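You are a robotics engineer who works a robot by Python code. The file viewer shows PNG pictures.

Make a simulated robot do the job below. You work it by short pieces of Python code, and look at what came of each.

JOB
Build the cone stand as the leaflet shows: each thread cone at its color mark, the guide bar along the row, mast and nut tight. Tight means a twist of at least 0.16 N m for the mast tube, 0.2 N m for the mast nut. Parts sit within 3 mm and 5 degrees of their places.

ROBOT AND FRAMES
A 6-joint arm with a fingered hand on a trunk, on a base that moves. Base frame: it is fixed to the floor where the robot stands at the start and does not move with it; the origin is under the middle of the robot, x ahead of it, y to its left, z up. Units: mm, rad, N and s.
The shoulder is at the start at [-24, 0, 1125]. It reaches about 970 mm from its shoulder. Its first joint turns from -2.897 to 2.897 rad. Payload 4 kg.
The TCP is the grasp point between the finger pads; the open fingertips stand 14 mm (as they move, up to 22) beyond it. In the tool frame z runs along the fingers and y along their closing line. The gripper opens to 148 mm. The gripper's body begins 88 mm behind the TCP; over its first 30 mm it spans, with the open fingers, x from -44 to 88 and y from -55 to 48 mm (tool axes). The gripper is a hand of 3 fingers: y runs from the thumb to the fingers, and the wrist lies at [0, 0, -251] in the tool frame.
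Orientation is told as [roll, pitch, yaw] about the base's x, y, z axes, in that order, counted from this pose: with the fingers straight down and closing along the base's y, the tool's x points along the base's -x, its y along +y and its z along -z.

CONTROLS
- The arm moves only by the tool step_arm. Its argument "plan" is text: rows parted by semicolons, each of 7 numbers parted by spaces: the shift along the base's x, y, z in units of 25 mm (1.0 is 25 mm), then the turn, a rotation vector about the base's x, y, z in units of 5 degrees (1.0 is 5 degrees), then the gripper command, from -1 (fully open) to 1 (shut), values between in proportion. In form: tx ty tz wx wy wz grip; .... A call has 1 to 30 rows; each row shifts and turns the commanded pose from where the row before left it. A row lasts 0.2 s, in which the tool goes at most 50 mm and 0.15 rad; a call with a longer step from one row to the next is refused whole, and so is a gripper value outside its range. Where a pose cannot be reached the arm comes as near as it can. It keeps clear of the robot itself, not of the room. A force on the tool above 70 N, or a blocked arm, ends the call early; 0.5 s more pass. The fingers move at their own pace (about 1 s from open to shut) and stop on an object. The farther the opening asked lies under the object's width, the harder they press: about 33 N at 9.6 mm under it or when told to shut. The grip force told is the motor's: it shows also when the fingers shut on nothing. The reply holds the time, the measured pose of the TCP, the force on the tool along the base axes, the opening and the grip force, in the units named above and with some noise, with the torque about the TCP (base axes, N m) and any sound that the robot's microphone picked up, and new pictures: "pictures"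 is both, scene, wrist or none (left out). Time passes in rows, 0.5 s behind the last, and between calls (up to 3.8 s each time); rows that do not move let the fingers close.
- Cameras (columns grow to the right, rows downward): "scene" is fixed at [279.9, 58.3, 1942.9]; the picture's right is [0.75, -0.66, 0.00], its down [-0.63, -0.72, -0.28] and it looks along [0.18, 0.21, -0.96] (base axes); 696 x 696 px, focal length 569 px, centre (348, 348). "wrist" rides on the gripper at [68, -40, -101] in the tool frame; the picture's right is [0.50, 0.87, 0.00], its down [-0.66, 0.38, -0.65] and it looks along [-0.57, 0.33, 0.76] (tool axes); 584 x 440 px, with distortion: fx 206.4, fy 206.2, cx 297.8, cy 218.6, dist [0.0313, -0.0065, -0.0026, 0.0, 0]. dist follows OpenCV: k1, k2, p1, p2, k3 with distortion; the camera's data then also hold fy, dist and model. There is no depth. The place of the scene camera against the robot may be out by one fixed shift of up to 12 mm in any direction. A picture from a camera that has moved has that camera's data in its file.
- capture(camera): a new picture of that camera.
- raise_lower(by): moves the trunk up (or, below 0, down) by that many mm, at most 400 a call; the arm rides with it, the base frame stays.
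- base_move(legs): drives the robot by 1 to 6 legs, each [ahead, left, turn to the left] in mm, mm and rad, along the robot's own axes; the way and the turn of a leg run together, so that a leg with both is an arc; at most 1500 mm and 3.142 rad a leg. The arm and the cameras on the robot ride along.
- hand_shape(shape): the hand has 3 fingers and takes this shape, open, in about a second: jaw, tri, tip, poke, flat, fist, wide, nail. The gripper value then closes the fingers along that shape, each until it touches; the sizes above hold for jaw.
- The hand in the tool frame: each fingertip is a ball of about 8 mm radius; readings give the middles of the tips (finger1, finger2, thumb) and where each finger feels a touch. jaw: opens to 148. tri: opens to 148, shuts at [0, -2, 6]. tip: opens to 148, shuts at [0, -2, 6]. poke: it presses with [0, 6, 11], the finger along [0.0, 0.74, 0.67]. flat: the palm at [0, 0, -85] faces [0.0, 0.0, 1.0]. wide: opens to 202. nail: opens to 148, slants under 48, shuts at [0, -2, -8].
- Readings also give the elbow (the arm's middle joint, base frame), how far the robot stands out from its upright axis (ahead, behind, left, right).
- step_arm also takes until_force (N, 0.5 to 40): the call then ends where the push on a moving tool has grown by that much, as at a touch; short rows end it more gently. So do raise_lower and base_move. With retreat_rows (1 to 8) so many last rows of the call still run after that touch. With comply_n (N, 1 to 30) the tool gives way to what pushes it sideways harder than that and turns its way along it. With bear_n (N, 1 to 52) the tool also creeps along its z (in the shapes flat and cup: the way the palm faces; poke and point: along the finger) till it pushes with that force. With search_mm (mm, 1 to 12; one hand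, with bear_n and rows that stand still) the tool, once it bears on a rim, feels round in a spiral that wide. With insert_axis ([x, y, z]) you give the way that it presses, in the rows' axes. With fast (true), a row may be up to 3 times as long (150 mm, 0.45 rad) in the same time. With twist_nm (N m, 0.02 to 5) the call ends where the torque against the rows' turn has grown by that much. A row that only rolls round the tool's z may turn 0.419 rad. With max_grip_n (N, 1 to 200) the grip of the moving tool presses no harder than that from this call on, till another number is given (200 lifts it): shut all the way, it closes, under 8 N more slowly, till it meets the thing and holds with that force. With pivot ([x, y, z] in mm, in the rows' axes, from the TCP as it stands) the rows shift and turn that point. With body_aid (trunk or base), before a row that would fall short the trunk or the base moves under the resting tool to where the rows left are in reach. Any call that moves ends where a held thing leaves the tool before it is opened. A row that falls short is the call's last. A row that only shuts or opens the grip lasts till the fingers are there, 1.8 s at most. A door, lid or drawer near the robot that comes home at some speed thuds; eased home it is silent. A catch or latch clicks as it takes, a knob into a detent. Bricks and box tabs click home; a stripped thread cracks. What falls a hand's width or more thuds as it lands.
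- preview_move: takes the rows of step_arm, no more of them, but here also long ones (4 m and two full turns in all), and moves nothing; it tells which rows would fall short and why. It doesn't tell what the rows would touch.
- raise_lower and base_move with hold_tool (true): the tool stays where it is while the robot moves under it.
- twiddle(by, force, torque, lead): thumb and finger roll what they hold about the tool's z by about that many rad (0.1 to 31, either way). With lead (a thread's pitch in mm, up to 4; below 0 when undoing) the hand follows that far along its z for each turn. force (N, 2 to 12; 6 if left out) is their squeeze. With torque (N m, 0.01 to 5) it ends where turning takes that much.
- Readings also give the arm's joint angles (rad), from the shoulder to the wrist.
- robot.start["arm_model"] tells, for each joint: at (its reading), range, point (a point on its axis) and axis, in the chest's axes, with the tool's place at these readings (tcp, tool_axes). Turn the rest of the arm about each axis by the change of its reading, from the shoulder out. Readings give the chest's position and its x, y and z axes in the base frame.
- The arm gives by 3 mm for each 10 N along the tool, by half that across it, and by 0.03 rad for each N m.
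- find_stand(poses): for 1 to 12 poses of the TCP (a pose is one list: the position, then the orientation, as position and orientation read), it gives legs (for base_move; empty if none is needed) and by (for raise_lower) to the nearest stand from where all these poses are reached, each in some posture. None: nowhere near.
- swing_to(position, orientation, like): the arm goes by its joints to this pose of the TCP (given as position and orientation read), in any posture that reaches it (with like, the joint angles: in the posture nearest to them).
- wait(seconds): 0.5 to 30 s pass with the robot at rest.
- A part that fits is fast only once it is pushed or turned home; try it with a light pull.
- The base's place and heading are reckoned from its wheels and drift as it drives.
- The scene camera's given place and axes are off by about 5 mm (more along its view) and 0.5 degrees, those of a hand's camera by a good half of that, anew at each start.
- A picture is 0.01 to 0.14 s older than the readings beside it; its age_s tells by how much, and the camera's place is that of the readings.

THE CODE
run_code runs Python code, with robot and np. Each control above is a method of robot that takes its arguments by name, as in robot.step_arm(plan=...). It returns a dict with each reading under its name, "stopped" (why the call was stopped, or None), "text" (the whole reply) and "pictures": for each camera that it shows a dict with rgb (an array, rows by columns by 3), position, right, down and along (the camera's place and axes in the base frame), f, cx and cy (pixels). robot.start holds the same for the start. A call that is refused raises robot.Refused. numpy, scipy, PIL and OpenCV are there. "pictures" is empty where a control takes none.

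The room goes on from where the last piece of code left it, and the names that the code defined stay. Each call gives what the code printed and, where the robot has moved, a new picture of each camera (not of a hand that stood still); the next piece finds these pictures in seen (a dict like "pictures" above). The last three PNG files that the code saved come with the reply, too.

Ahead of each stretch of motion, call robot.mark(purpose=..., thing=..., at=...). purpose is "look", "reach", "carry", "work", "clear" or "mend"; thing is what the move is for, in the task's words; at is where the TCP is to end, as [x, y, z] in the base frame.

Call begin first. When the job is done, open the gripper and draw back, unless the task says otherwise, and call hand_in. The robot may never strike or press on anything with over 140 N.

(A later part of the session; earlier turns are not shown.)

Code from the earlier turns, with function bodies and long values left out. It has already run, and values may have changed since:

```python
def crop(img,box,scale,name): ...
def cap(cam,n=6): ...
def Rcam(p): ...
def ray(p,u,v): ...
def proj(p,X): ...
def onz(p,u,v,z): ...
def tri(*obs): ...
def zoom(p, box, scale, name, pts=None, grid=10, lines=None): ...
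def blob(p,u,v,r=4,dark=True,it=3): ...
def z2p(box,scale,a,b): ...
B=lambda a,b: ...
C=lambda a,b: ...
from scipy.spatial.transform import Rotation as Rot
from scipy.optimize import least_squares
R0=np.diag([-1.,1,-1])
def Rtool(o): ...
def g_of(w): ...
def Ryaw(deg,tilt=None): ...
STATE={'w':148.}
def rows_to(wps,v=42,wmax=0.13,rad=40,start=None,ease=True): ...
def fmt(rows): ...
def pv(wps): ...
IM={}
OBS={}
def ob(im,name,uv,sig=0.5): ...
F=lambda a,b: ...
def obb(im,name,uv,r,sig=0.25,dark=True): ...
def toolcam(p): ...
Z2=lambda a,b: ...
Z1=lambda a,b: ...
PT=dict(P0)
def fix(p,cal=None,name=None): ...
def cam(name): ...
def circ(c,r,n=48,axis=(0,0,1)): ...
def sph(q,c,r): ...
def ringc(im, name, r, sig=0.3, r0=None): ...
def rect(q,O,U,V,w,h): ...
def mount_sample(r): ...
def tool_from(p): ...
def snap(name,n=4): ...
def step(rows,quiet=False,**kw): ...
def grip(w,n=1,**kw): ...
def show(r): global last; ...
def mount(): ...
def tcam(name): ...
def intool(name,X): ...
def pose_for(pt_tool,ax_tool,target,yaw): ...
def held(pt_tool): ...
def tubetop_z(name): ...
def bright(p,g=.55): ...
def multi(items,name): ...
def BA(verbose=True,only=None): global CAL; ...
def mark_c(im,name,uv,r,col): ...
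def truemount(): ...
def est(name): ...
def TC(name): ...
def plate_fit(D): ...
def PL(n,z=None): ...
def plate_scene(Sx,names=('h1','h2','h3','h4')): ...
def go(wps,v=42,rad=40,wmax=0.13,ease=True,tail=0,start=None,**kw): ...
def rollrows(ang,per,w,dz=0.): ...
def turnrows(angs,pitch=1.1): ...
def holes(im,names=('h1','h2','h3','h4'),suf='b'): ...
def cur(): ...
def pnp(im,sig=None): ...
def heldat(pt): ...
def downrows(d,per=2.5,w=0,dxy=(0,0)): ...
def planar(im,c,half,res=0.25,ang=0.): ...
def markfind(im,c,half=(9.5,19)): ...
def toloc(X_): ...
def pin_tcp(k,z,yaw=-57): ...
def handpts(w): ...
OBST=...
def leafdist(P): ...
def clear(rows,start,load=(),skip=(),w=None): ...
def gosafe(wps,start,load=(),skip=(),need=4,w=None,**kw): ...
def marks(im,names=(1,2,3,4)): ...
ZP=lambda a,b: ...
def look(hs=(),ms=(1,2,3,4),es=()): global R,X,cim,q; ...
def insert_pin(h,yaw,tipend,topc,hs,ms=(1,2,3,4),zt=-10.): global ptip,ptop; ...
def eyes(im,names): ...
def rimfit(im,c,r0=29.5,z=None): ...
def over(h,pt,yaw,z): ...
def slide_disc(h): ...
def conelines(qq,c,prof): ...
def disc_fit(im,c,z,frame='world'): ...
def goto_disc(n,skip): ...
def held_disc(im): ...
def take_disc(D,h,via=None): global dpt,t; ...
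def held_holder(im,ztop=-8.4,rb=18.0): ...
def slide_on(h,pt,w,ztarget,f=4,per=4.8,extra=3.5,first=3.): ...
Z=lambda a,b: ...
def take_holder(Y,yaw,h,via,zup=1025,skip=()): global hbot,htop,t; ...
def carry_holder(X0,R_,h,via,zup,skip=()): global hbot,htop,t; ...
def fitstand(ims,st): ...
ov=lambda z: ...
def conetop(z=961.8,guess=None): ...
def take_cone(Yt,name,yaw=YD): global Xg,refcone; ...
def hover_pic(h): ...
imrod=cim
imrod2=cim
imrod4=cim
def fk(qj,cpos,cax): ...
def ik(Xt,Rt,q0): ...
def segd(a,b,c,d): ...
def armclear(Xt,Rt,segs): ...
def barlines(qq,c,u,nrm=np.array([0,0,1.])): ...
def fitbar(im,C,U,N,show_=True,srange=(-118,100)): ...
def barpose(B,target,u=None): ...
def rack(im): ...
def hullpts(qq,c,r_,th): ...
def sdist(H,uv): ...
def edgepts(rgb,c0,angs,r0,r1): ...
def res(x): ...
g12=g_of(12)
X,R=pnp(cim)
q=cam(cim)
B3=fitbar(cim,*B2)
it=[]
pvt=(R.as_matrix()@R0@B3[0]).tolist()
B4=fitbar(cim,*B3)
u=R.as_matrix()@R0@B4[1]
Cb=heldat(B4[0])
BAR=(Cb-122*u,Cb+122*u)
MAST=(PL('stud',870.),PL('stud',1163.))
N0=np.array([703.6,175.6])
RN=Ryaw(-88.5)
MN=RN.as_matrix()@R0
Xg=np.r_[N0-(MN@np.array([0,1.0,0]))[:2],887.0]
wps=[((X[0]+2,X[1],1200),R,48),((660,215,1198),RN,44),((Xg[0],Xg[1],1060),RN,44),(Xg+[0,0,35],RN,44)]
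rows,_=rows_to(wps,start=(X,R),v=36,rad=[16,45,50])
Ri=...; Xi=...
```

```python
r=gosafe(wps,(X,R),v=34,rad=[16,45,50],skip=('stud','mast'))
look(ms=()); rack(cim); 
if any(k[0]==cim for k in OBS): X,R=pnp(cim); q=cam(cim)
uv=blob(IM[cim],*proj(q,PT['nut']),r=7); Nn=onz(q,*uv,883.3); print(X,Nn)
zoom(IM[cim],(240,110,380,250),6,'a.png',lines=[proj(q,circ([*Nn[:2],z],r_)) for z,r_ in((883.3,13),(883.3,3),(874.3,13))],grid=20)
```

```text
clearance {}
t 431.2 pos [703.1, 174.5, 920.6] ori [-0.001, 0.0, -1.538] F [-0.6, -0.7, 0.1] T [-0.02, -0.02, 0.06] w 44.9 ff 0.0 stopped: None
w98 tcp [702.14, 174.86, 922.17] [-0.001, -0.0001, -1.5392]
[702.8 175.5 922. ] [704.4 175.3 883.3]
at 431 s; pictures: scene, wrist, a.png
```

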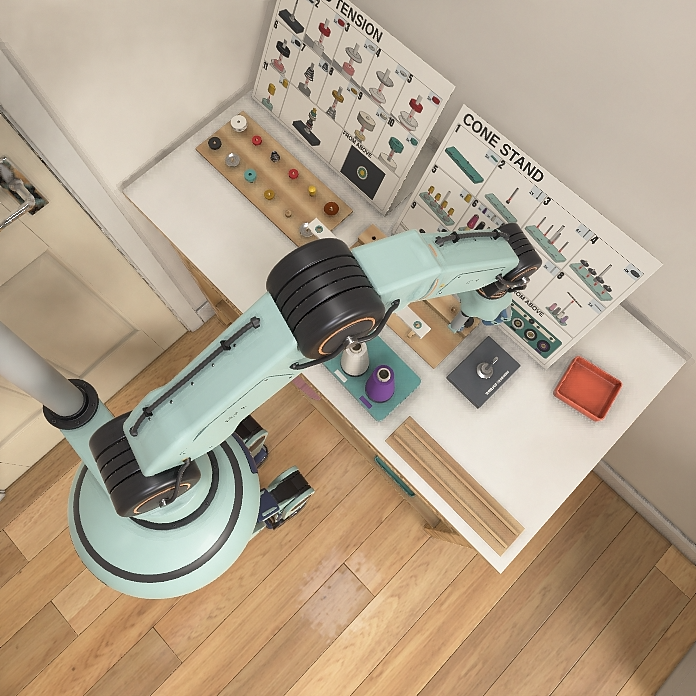

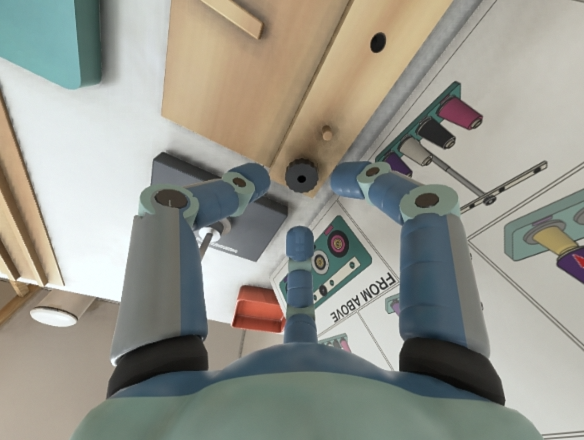

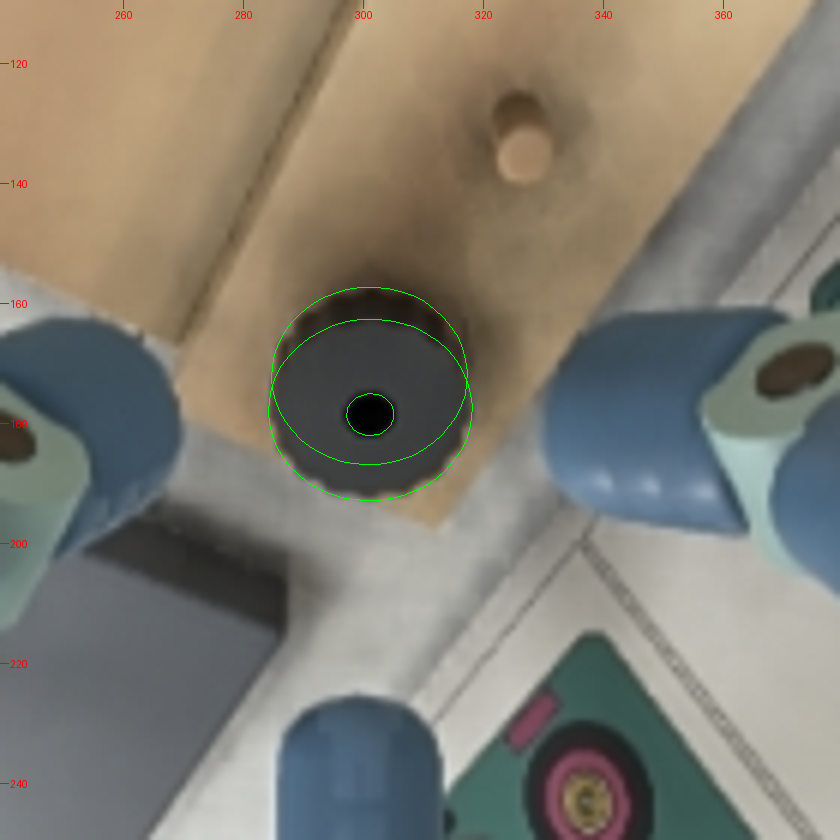

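```python
Xg=np.r_[Nn[:2]-(MN@np.array([0,1.0,0]))[:2],886.0]
r=gosafe([(Xg,RN,40)],(X,R),v=14)
r=grip(8,max_grip_n=12); print(r['fingertips'])
look(ms=()); t=TC(cim); print(X)
def fitnut(im,c0):
    """nut top centre in the tool frame from its bore (r 3) and knurled rim"""
    t=TC(im); uv=blob(IM[im],*proj(t,c0),r=8.5); return onz(t,*uv,c0[2])
nz=X[2]-883.3; nc=fitnut(cim,np.array([0,1,nz])); print(nc); imnut0=cim
zoom(IM[cim],(260,160,340,240),10,'a.png',lines=[proj(t,circ(nc+[0,0,z],r_)) for z,r_ in((0,12.7),(0,3),(8,12.7))],grid=10)
```

```text
clearance {}
t 432.5 pos [704.4, 175.8, 884.6] ori [0.0, -0.001, -1.549] F [0.2, 0.3, 1.0] T [0.0, -0.02, -0.01] w 38.5 ff 0.1 stopped: None
  extra: {'touch': [[23.5, 14.1, 15.7], None, None]}
t 433.8 pos [705.5, 173.2, 884.0] ori [0.002, -0.003, -1.551] F [1.3, -4.4, 0.0] T [-0.07, -0.02, -0.03] w 18.0 ff 11.7 stopped: None
  extra: {'mean force': [0.94, -2.27, 1.33], 'touch': [[9.4, 6.5, 4.9], [-15.9, 10.6, 10.9], [-1.2, -9.0, 4.9]]}
[[13.3, 6.7, 4.6], [-19.7, 10.0, 6.7], [-0.2, -14.1, 4.9]]
w99 tcp [703.91, 173.29, 885.87] [0.0008, -0.0035, -1.55]
[704.6 173.9 885.7]
[-3.6  3.8  2.4]
at 434 s; pictures: scene, wrist, a.png
```

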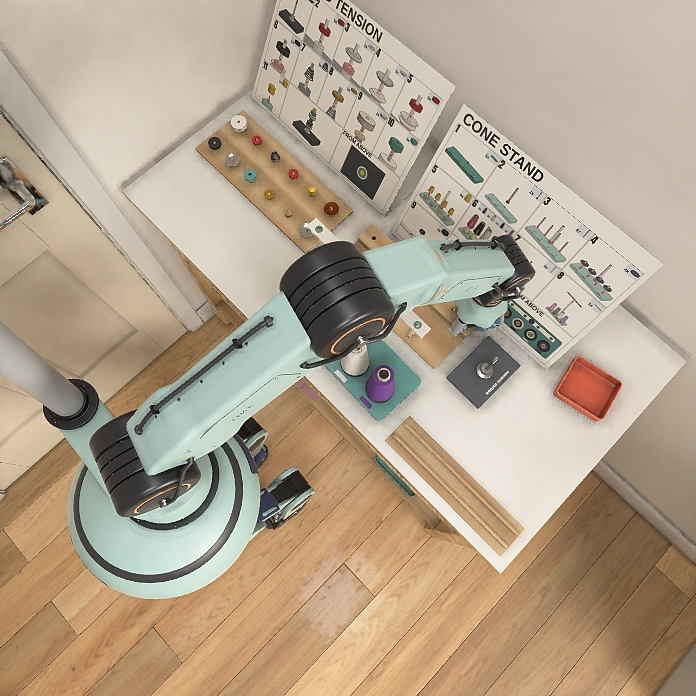

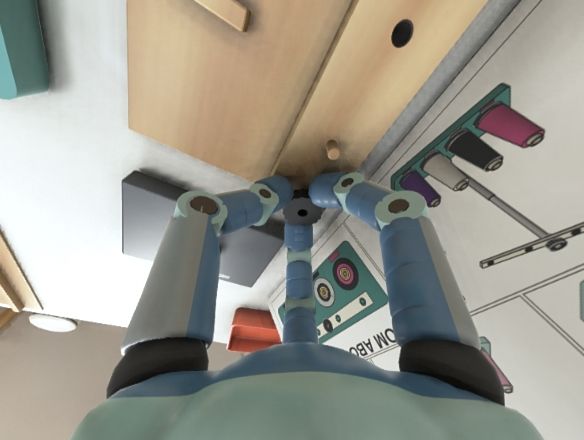

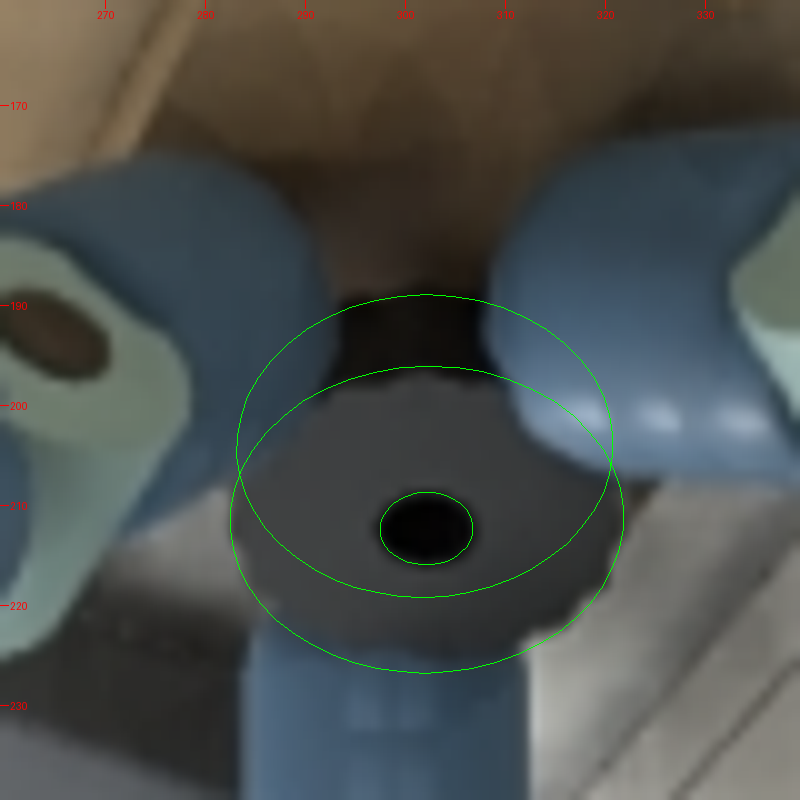

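```python
print(onz(q,*blob(IM[cim],402,32,r=16),869.8),onz(cam('w98'),*blob(IM['w98'],378,42,r=13),869.8))
robot.mark(purpose='carry',thing='mast nut',at=[533,294,1175])
r=step([[0,0,d/25,0,0,0,g_of(8)] for d in (1.5,2,3,4,5)]); print(r['fingertips'])
look(ms=()); t=TC(cim); print(X, onz(q,*blob(IM[cim],*proj(q,PT['r4']),r=15),869.8))
nc=fitnut(cim,np.array([-1,2,2.4])); print(nc); imnut1=cim
zoom(IM[cim],(260,160,340,240),10,'a.png',lines=[proj(t,circ(nc+[0,0,z],r_)) for z,r_ in((0,12.7),(0,3),(8,12.7))],grid=10)
```

```text
[699.3 263.8 869.8] [699.4 263.3 869.8]
t 435.3 pos [704.2, 175.6, 900.6] ori [0.0, -0.001, -1.549] F [0.4, -0.6, 0.0] T [-0.03, 0.04, 0.01] w 17.6 ff 8.5 stopped: None
  extra: {'touch': [[9.2, 7.0, 6.6], [-13.1, 9.3, 7.6], [-1.2, -9.0, 4.4]]}
[[15.5, 8.4, 5.9], [-18.0, 10.4, 7.1], [-0.3, -16.0, 5.5]]
w100 tcp [702.34, 175.34, 901.04] [-0.0017, -0.0001, -1.5472]
[703.  175.9 900.8] [698.8 264.1 869.8]
[-2.1  3.9  2.4]
at 435 s; pictures: scene, wrist, a.png
```

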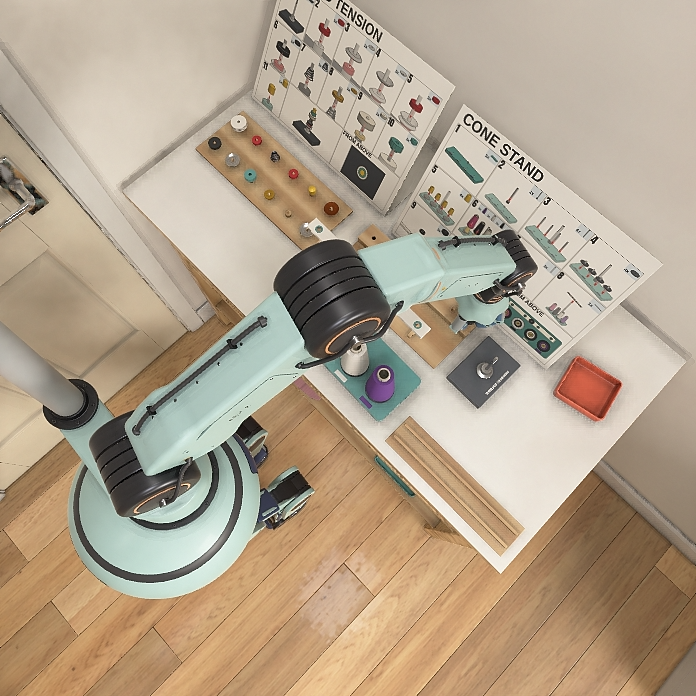

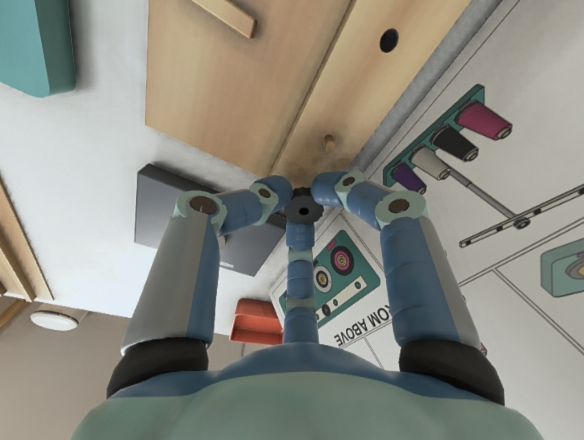

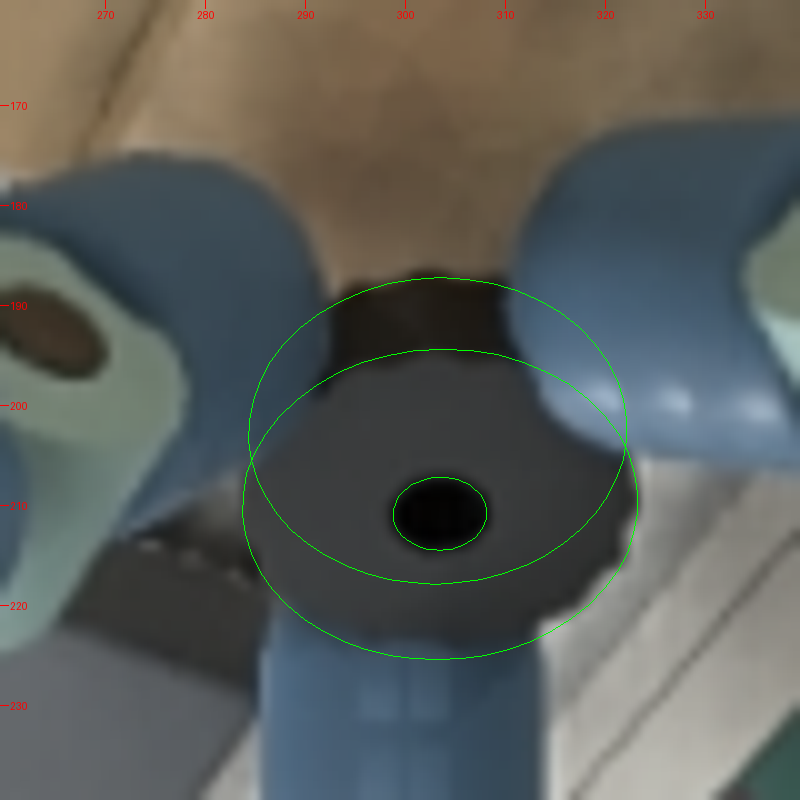

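```python
Sd=Cb+[-.4,-.25,0]; Sd[2]=1160.3
YS=76.; RS=Ryaw(YS); nb=nc+[0,0,13.5]
Xh=Sd+[0,0,7]-RS.as_matrix()@R0@nb; print(Xh,armclear(Xh,Ryaw(0),[BAR]))
STATE['w']=0
wps=[((X[0]-3,X[1]+3,1010),Ryaw(-78),0),((655,215,1200),Ryaw(-5),0),((Xh[0]+10,Xh[1]-6,1204),RS,0),(Xh,RS,0)]
rows,_=rows_to(wps,start=(X,R),v=36,rad=[40,45,10],wmax=.14); print(len(rows)); print(robot.preview_move(plan=fmt(rows))['text'])
Xi,Ri=X.copy(),R; mn=[]
for k,rw in enumerate(rows):
    Xi=Xi+np.array(rw[:3])*25; Ri=Rot.from_rotvec(np.radians(np.array(rw[3:6])*5))*Ri
    H=handpts(20); P=H[:,:3]@(Ri.as_matrix()@R0).T+Xi; sB=np.linspace(*BAR,80); mn.append(round((np.linalg.norm(P[:,None]-sB[None],axis=2).min(1)-H[:,3]-10).min()))
print(mn); clear(rows,(X,R),w=20)
```

```text
[ 536.1  291.5 1183.2] ([0.02, -0.05, 0.0, 1.77, 0.0, 1.29, -1.59], np.float64(0.0), [(280, 125)])
25
every row is in reach
fingertips at the last pose, as now bent (base frame): [[525.0, 278.0, 1177.0], [531.0, 311.0, 1176.0], [551.0, 287.0, 1178.0]]
[114, 107, 95, 80, 64, 53, 49, 52, 62, 77, 88, 86, 81, 76, 70, 64, 57, 49, 42, 37, 32, 29, 27, 17, 6]
clearance {'mast': (23, 24), 'stud': (10, 24)}
at 435 s; pictures: scene, wrist
```

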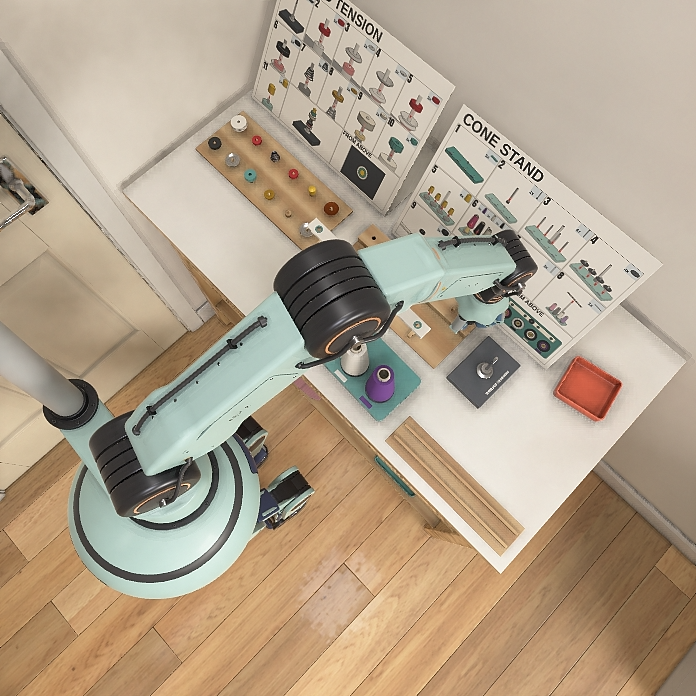

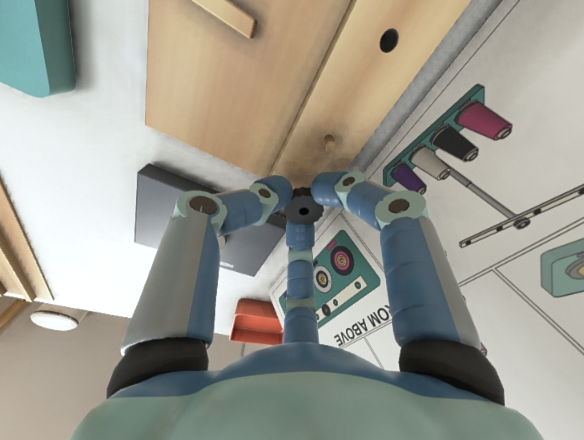

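```python
r=go(wps,start=(X,R),v=36,rad=[40,45,10],wmax=.14,max_grip_n=14); print(r['fingertips'],r['joint angles'])
look(); t=TC(cim); M=R.as_matrix()@R0
B5=fitbar(cim,M.T@(Cb-X),M.T@(-u),M.T@np.array([0,0,1.]))
nc=fitnut(cim,nc); print('nut',nc,'bar',heldat(B5[0]),M@B5[1],np.round(M@B5[2],3).tolist())
zoom(IM[cim],(230,60,370,290),5,'a.png',lines=barlines(t,*B5)+[proj(t,circ(nc+[0,0,z],r_)) for z,r_ in((0,12.7),(0,3),(8,12.7))]+[proj(t,circ(B5[0]+s*B5[1],6,axis=B5[2])) for s in(-105,-35,35)],grid=20)
```

```text
t 440.8 pos [536.1, 291.5, 1183.2] ori [0.003, 0.0, 1.328] F [-0.2, -1.1, -0.3] T [0.03, 0.02, 0.01] w 18.2 ff 9.2 stopped: None
  extra: {'touch': [[9.8, 6.9, 4.8], [-13.0, 8.0, 7.0], [-0.4, -8.5, 4.4]]}
[[13.9, 8.0, 5.0], [-18.6, 10.2, 6.5], [-0.3, -16.0, 5.5]] [0.026, -0.047, 0.0, 1.773, 0.003, 1.286, -2.918]
w101 tcp [535.25, 289.53, 1182.97] [0.0022, 0.0017, 1.3253]

w101 bar C [-2.11, 2.71, 30.32] U [0.959, -0.282, -0.0] N [-0.002, -0.006, -1.0] 71 rms 0.28 [-0.02, 0.0, 0.02, 2.1]
nut [-2.   3.7  2.4] bar [ 533.7  292.8 1152.5] [ 0. -1.  0.] [0.009, 0.002, 1.0]
at 441 s; pictures: scene, wrist, a.png
```

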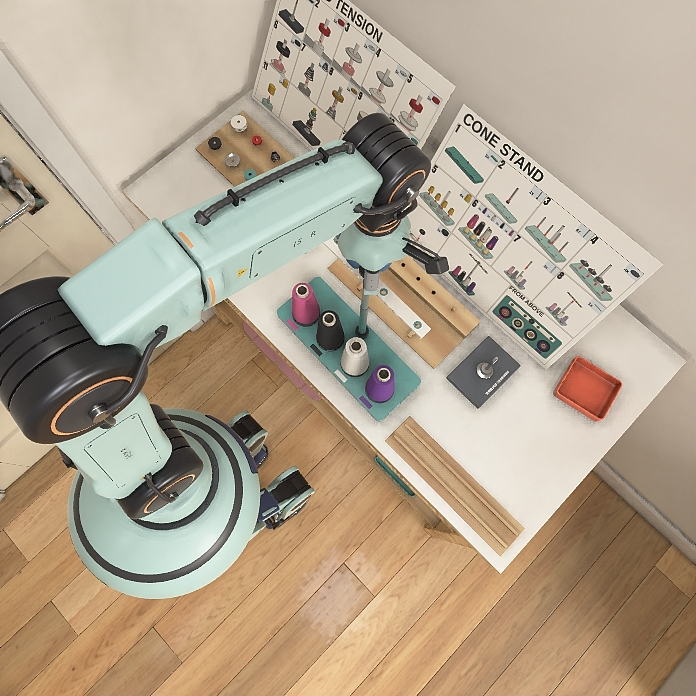

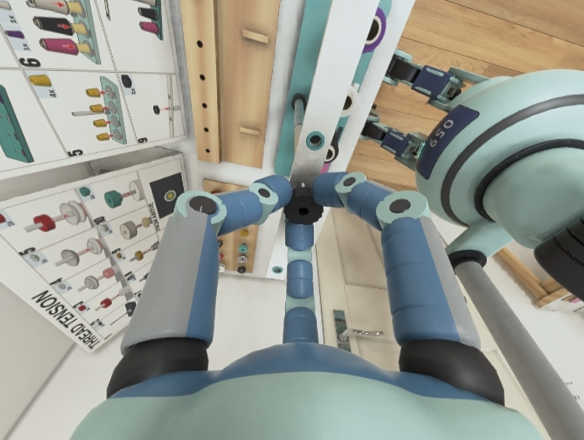

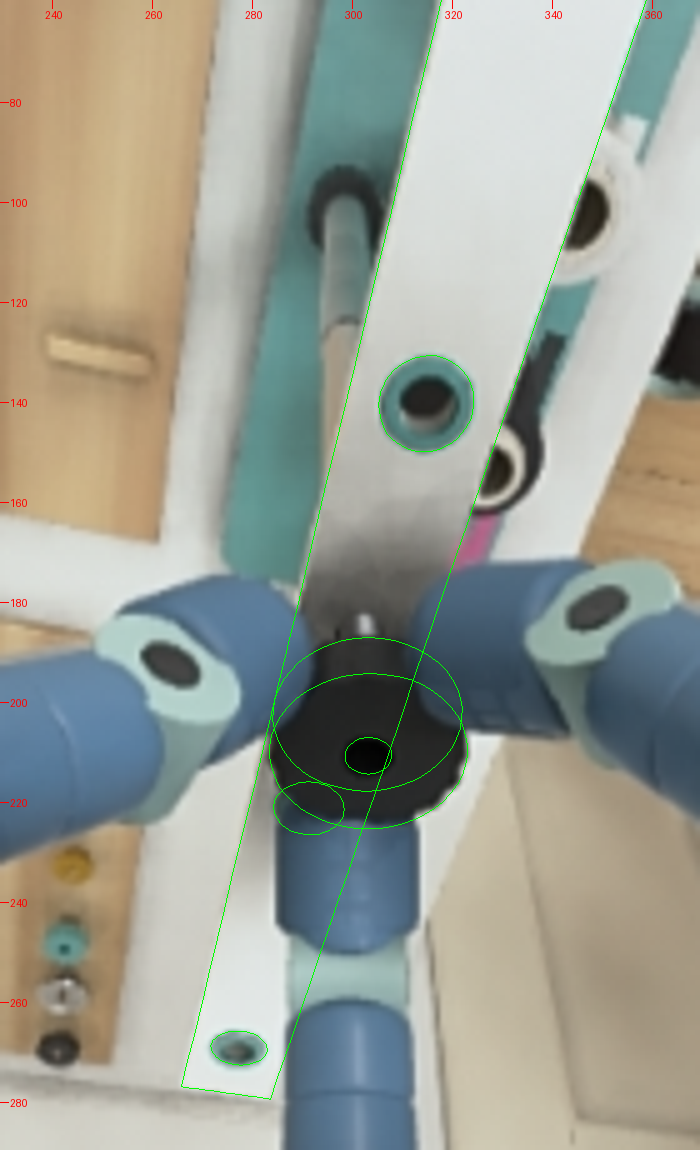

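```python
sT=B5[0]+M.T@np.array([-.3,-.2,0]); print(proj(t,B5[0]),proj(t,sT),proj(t,sT-[0,0,3]),proj(t,[nc[0],nc[1],27.3]))
zoom(IM[cim],(288,172,316,196),30,'a.png',lines=[proj(t,circ(sT,3)),proj(t,circ(sT-[0,0,4],3))],grid=2)
print('offset to move',M@(sT-nc))
```

```text
[301.3 186.9] [301.8 186.8] [301.8 189. ] [302.5 189.6]
offset to move [  0.6  -0.4 -27.9]
at 441 s; pictures: a.png
```

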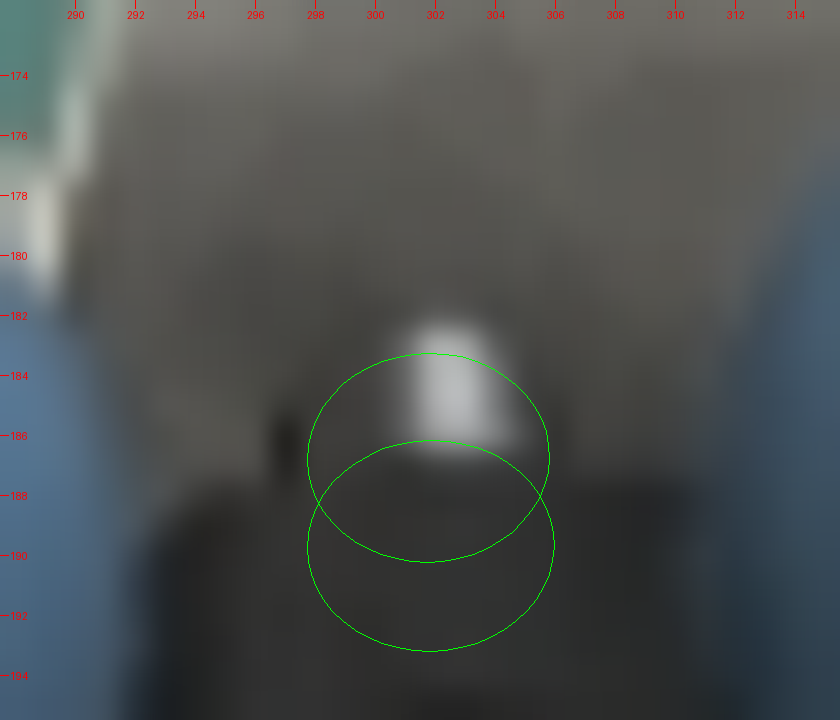

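```python
e=M@(sT-nc)
rows=[[e[0]/25,e[1]/25,-2/25,0,0,0,1]]+downrows(11,1.25,0)
r=step(rows,until_force=2.2); print(r['fingertips'])
def barnut(Bprev=None,pic=True):
    global B5,nc,t,M
    look(); t=TC(cim); M=R.as_matrix()@R0
    uu=u if (M.T@u)@np.array([.87,-.5,0])>0 else -u
    B5=fitbar(cim,M.T@(Cb-X) if Bprev is None else Bprev,M.T@uu,M.T@np.array([0,0,1.]))
    nc=fitnut(cim,nc); hd=np.degrees(np.arctan2(*(M@B5[1])[1::-1]))%180
    print('nut',np.round(nc,2).tolist(),'bar hole',np.round(heldat(B5[0]),2).tolist(),'heading',round(hd,2),np.round(M@B5[2],3).tolist(),'gap',round(B5[0][2]-nc[2]-13.5,2))
    if pic: zoom(IM[cim],(240,110,370,290),6,'a.png',lines=barlines(t,*B5)+[proj(t,circ(nc+[0,0,z],r_)) for z,r_ in((0,12.7),(0,3))]+[proj(t,circ(B5[0]+s*B5[1],6,axis=B5[2])) for s in(-105,-35,35)],grid=20)
Cb=heldat(B5[0]); u=-(M@B5[1]); u[2]=0; u/=np.linalg.norm(u)
barnut()
```

```text
t 443.2 pos [537.9, 290.7, 1170.7] ori [0.003, -0.001, 1.328] F [-0.7, 0.0, 0.2] T [0.02, 0.04, 0.03] w 18.4 ff 9.5 stopped: None
  extra: {'touch': [[9.6, 8.1, 4.9], [-13.4, 7.6, 6.5], [-0.3, -9.3, 4.2]]}
[[15.2, 8.2, 4.3], [-18.6, 10.2, 6.5], [-0.3, -16.0, 5.5]]
w102 tcp [537.53, 288.59, 1170.82] [0.0042, -0.0022, 1.3243]

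w102 bar C [-1.23, 2.77, 15.82] U [0.958, -0.285, -0.011] N [-0.005, 0.021, -1.0] 69 rms 0.32 [-0.1, 0.0, -0.01, 2.1]
nut [-1.61, 3.56, 2.4] bar hole [535.78, 291.11, 1154.81] heading 92.44 [-0.016, 0.007, 1.0] gap -0.08
at 443 s; pictures: scene, wrist, a.png
```

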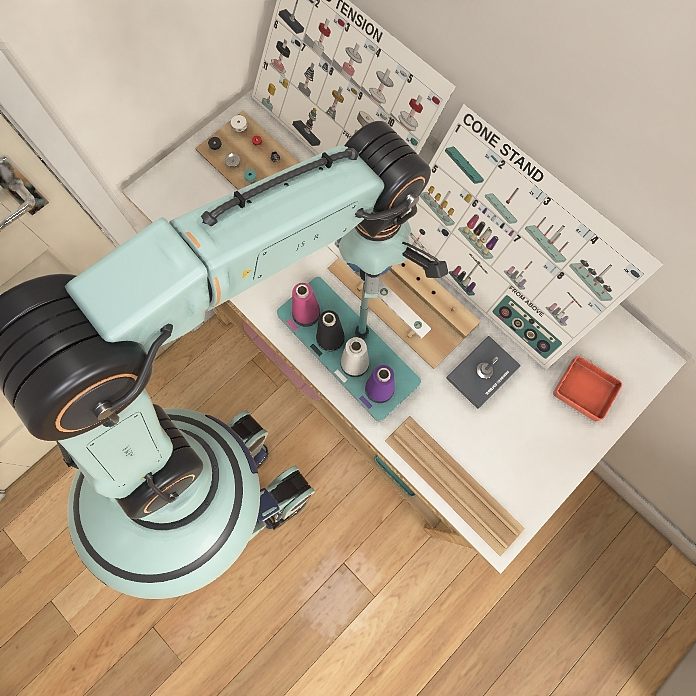

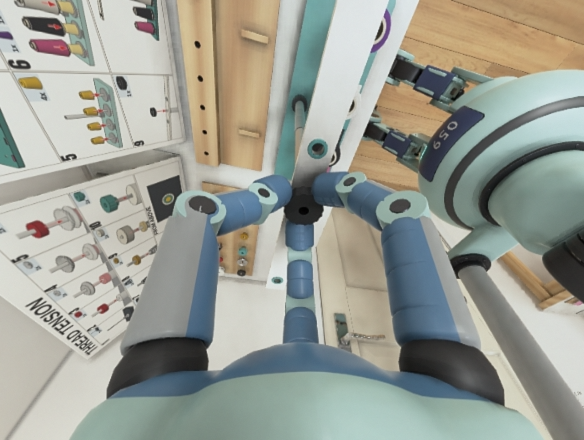

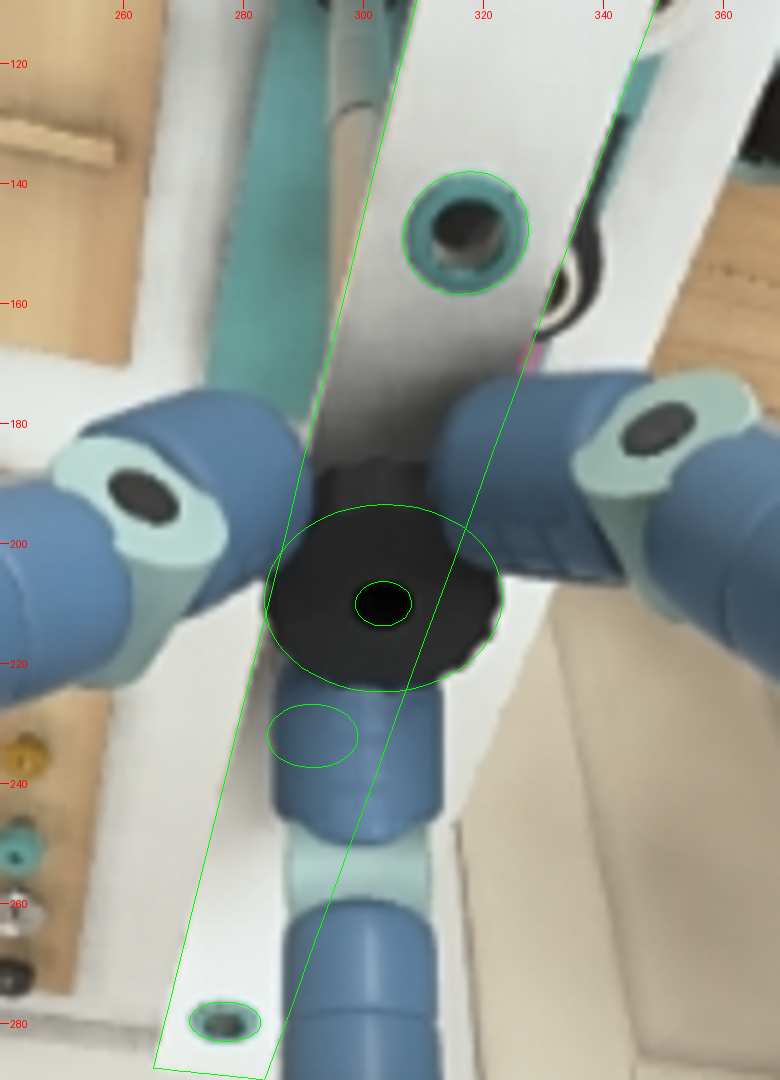

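```python
robot.mark(purpose='work',thing='mast nut',at=[534,294,1170])
r=grip(40)
e=M@(np.r_[nc[:2]*.5+B5[0][:2]*.5,0]-[0,.6,0]); print(e)
r=step([[e[0]/25,e[1]/25,2/25,0,0,0,g_of(40)]]); print(r['fingertips'])
nc=np.array([0,.6,5.5]); barnut(np.array([0,.6,19.]))
```

```text
t 444.3 pos [537.9, 290.6, 1170.7] ori [0.003, 0.0, 1.328] F [0.1, -1.0, -0.5] T [0.01, 0.02, -0.01] w 41.1 ff 0.1 stopped: None
  extra: {'mean force': [-0.21, -0.03, 0.29]}
[-2.1  2.   0. ]
t 444.9 pos [535.8, 293.1, 1173.4] ori [0.003, 0.0, 1.328] F [-0.1, 0.0, 0.4] T [-0.04, 0.01, 0.02] w 40.3 ff 0.0 stopped: None
[[23.9, 13.8, 5.8], [-24.1, 13.8, 6.2], [-0.2, -28.5, 5.9]]
w103 tcp [534.44, 291.49, 1173.49] [0.0028, 0.0003, 1.3251]

w103 bar C [-1.28, 1.18, 21.47] U [0.96, -0.281, 0.012] N [0.004, -0.027, -1.0] 69 rms 0.27 [0.01, -0.0, 0.25, 2.06]
nut [-0.97, 1.2, 5.5] bar hole [534.25, 293.63, 1151.83] heading 92.22 [0.028, -0.011, 1.0] gap 2.47
at 445 s; pictures: scene, wrist, a.png
```

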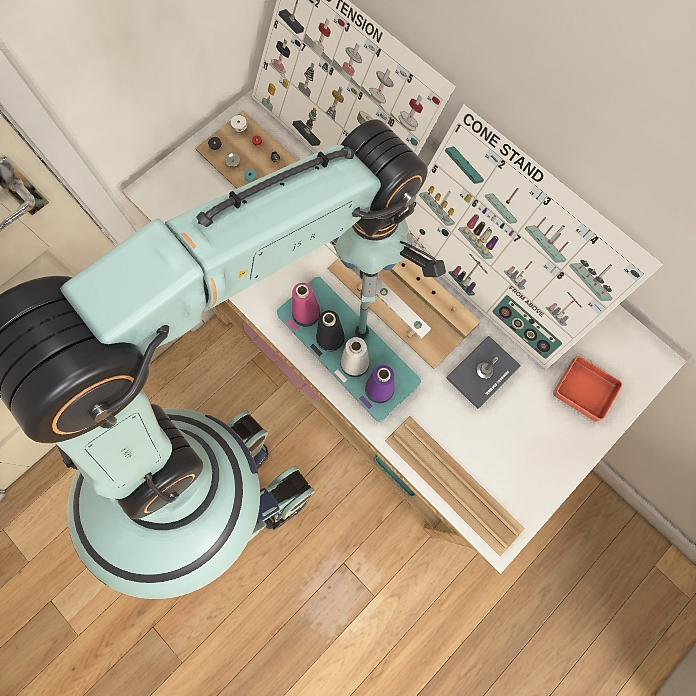

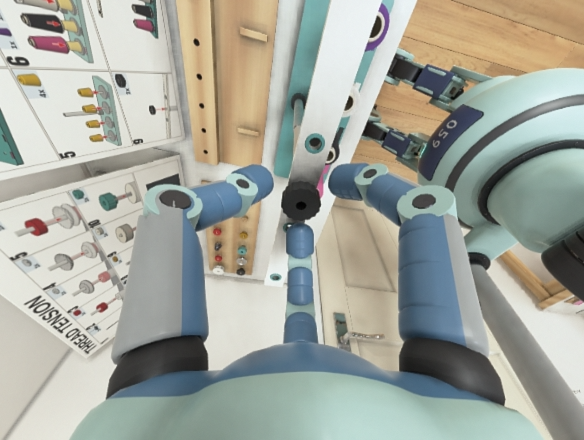

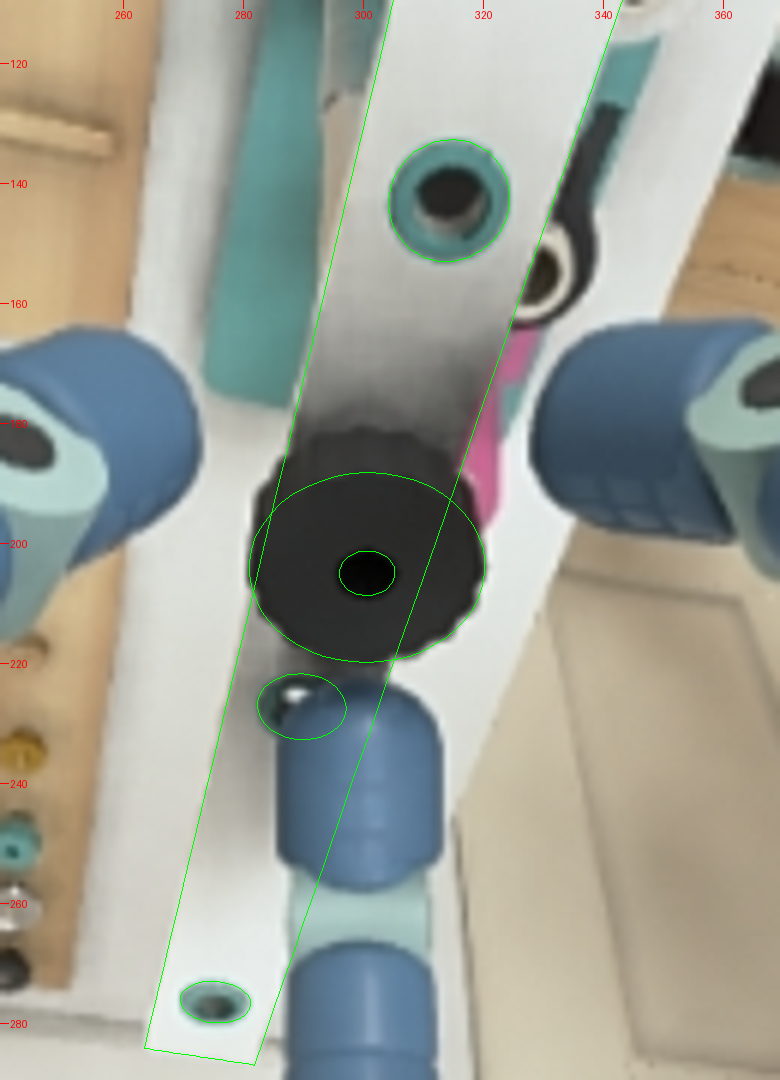

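```python
nc0=nc.copy(); e=M@np.array([-.8,.5,0])
r=step([[e[0]/25,e[1]/25,-2/25,0,0,0,g_of(32)],[0,0,0,0,0,0,1]],max_grip_n=12); print(r['fingertips'])
if not(r.get('touch') and all(a is not None for a in r['touch'])): raise RuntimeError('grasp')
rows=turnrows([.07]+[.14]*29,pitch=1.0); rows[0][2]-=.5/25
r=step(rows,twist_nm=0.08); print(r['fingertips'],r['joint angles'])
nc=np.array([0,.7,3.5]); barnut(np.array([0,.7,17.5]))
```

```text
t 446.5 pos [534.4, 294.4, 1169.4] ori [0.002, 0.0, 1.322] F [-0.3, 0.1, -0.3] T [0.02, 0.02, 0.0] w 24.3 ff 12.3 stopped: None
  extra: {'touch': [[11.7, 6.5, 4.9], [-10.4, 7.5, 5.4], [-0.5, -13.2, 4.9]]}
[[15.9, 10.2, 5.0], [-15.2, 8.7, 4.7], [-0.2, -17.8, 5.6]]
t 453.0 pos [535.8, 293.6, 1169.2] ori [0.004, -0.001, -2.802] F [0.2, 0.1, 0.0] T [-0.03, 0.0, 0.05] w 23.8 ff 12.0 stopped: None
  extra: {'touch': [[12.6, 6.8, 5.0], [-9.7, 6.0, 5.8], [-0.8, -12.6, 4.4]]}
[[16.5, 8.8, 5.2], [-15.2, 8.7, 4.7], [-0.2, -17.8, 5.6]] [0.012, -0.045, 0.0, 1.812, -0.003, 1.243, 1.225]
w104 tcp [532.29, 294.15, 1170.2] [0.0043, -0.0033, -2.8021]

w104 bar C [-8.7, 3.19, 29.52] U [0.269, -0.958, 0.099] N [0.071, -0.083, -0.994] 33 rms 0.34 [0.27, -0.0, 0.01, 1.2]
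nut [-0.57, 1.21, 3.5] bar hole [525.81, 288.69, 1140.52] heading 93.76 [0.041, 0.107, 0.993] gap 12.52
at 453 s; pictures: scene, wrist, a.png
```

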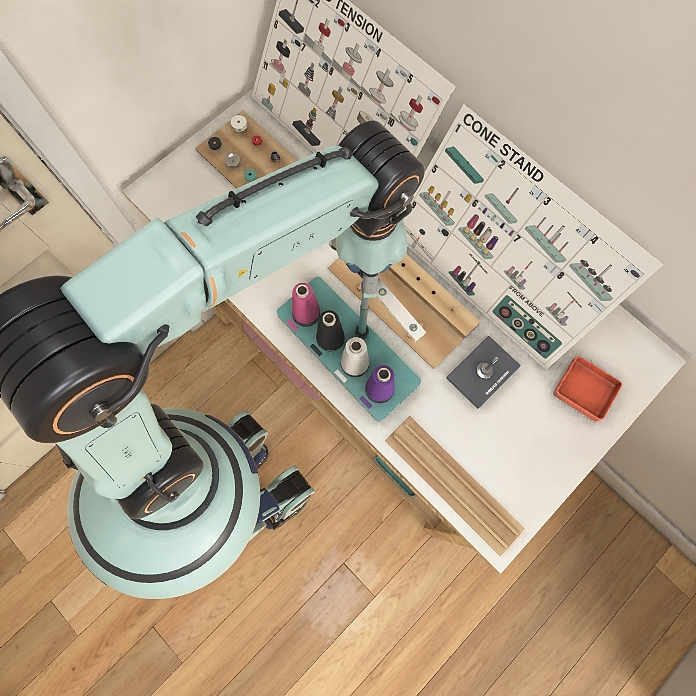

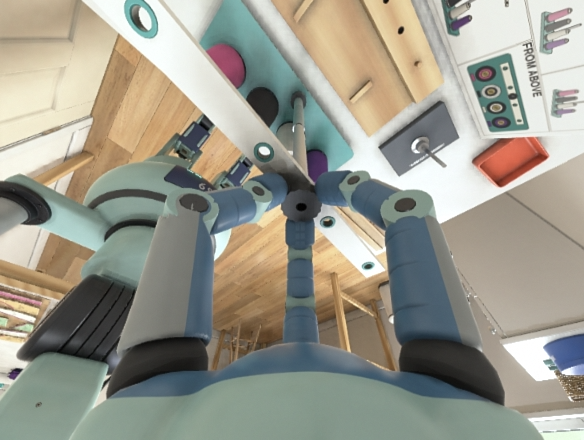

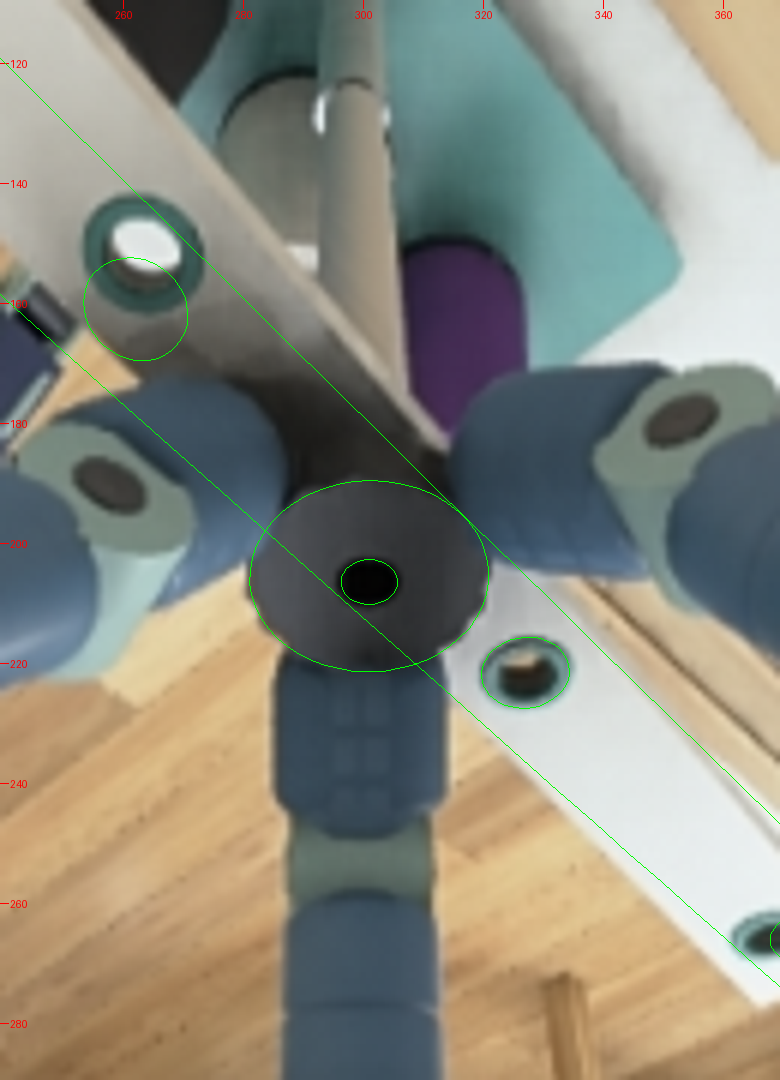

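```python
def bar_from_eyes(im,eyes_):
    t=TC(im); M_=est(im)[1].as_matrix()@R0; up=M_.T@np.array([0,0,1.])
    def mk(x):
        U=M_.T@np.array([np.cos(x[3]),np.sin(x[3]),x[4]]); U/=np.linalg.norm(U); return x[:3],U
    def res(x):
        C,U=mk(x); return np.r_[np.concatenate([proj(t,C+s*U)-uv for s,uv in eyes_.items()]),x[4]/.02]
    s=least_squares(res,[0,0,17,1.57,0]); C,U=mk(s.x); N=up-(up@U)*U; print('eyes fit',np.round(C,2).tolist(),np.degrees(s.x[3]).round(2),s.x[4].round(3),np.abs(s.fun).max().round(2)); return C,U,N/np.linalg.norm(N)
Bi=bar_from_eyes(cim,{105:(141,17),35:(263.5,151.5),-35:(327,221.5),-105:(368,266)})
B5=fitbar(cim,*Bi); print(heldat(B5[0]),np.degrees(np.arctan2(*(M@B5[1])[1::-1])),M@B5[2])
ps3=cap('scene',8); qs=fix(ps3)
multi([(IM[cim],(240,110,380,290),4,barlines(t,*B5)+[proj(t,circ(B5[0]+s*B5[1],6,axis=B5[2])) for s in(-105,-35,35)]),(ps3,(345,255,435,345),7,[proj(qs,circ(heldat(B5[0]+s*B5[1]),6)) for s in(-105,-35)])],'a.png')
```

```text
eyes fit [1.29, -0.97, 17.08] 87.26 -0.005 0.33
w104 bar C [1.0, -0.79, 17.22] U [0.379, -0.925, -0.007] N [0.014, 0.014, -1.0] 115 rms 0.23 [0.08, -0.0, 0.02, 0.13]
[ 533.6  295.7 1152.8] 87.16428250270727 [ 0. -0.  1.]
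at 453 s; pictures: a.png
```

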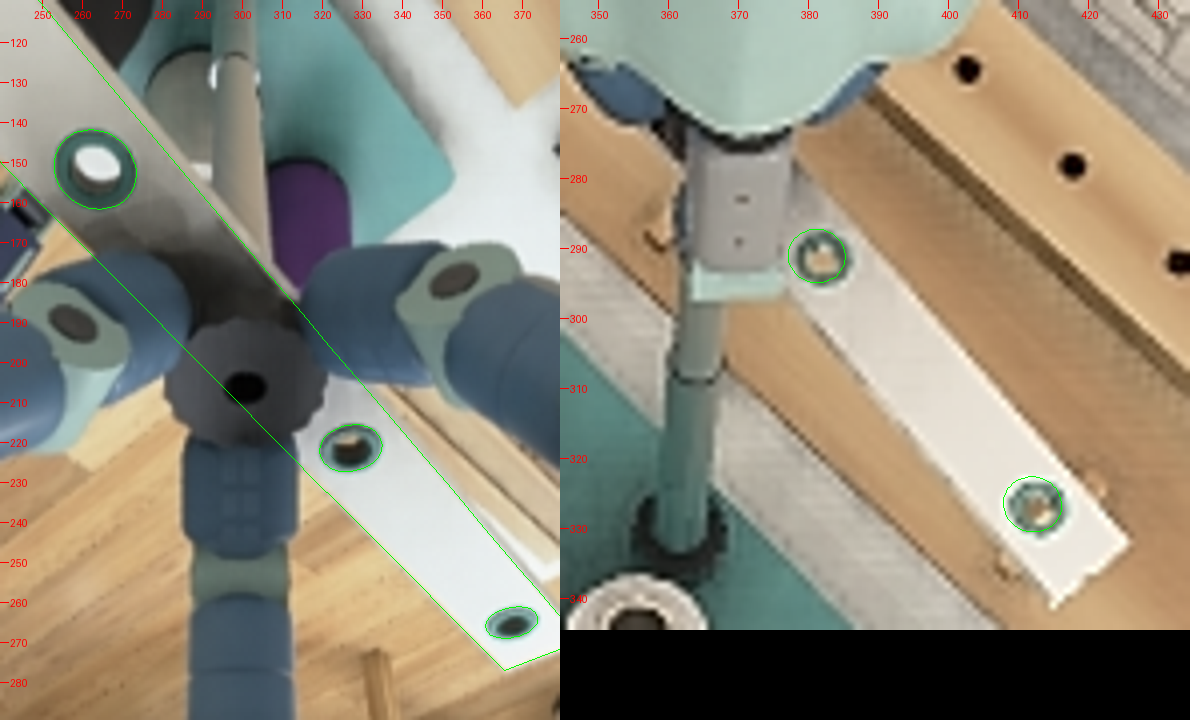

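```python
z0=last['position'][2]
r=step([[0,0,1.5/25,0,0,0,1]]+[[0,0,0,0,0,0,1]]*3,until_force=5); print(r['fingertips'],r.get('mean force'),r['position'][2]-z0)
Bp=B5; look(); t=TC(cim); M=R.as_matrix()@R0; B5=fitbar(cim,*Bp); print(np.degrees(np.arctan2(*(M@B5[1])[1::-1])),fitnut(cim,nc))
```

```text
t 454.5 pos [535.1, 294.2, 1170.3] ori [0.004, -0.004, -2.798] F [-0.4, -0.2, -3.5] T [-0.01, 0.01, 0.02] w 23.5 ff 12.0 stopped: None
  extra: {'mean force': [-0.16, 0.04, -0.32], 'touch': [[11.3, 6.5, 4.9], [-11.0, 6.0, 5.7], [-1.4, -12.5, 4.7]]}
[[16.6, 10.4, 4.6], [-15.0, 8.4, 6.4], [-0.2, -17.8, 5.6]] [-0.16, 0.04, -0.32] 1.099999999999909
w105 tcp [535.45, 294.29, 1170.48] [0.0063, -0.0033, -2.8004]

w105 bar C [1.0, -0.72, 18.2] U [0.384, -0.923, -0.01] N [0.038, 0.027, -0.999] 114 rms 0.28 [0.08, -0.0, -0.05, -0.02]
86.95725860645489 [0.  0.8 3.5]
at 454 s; pictures: scene, wrist
```

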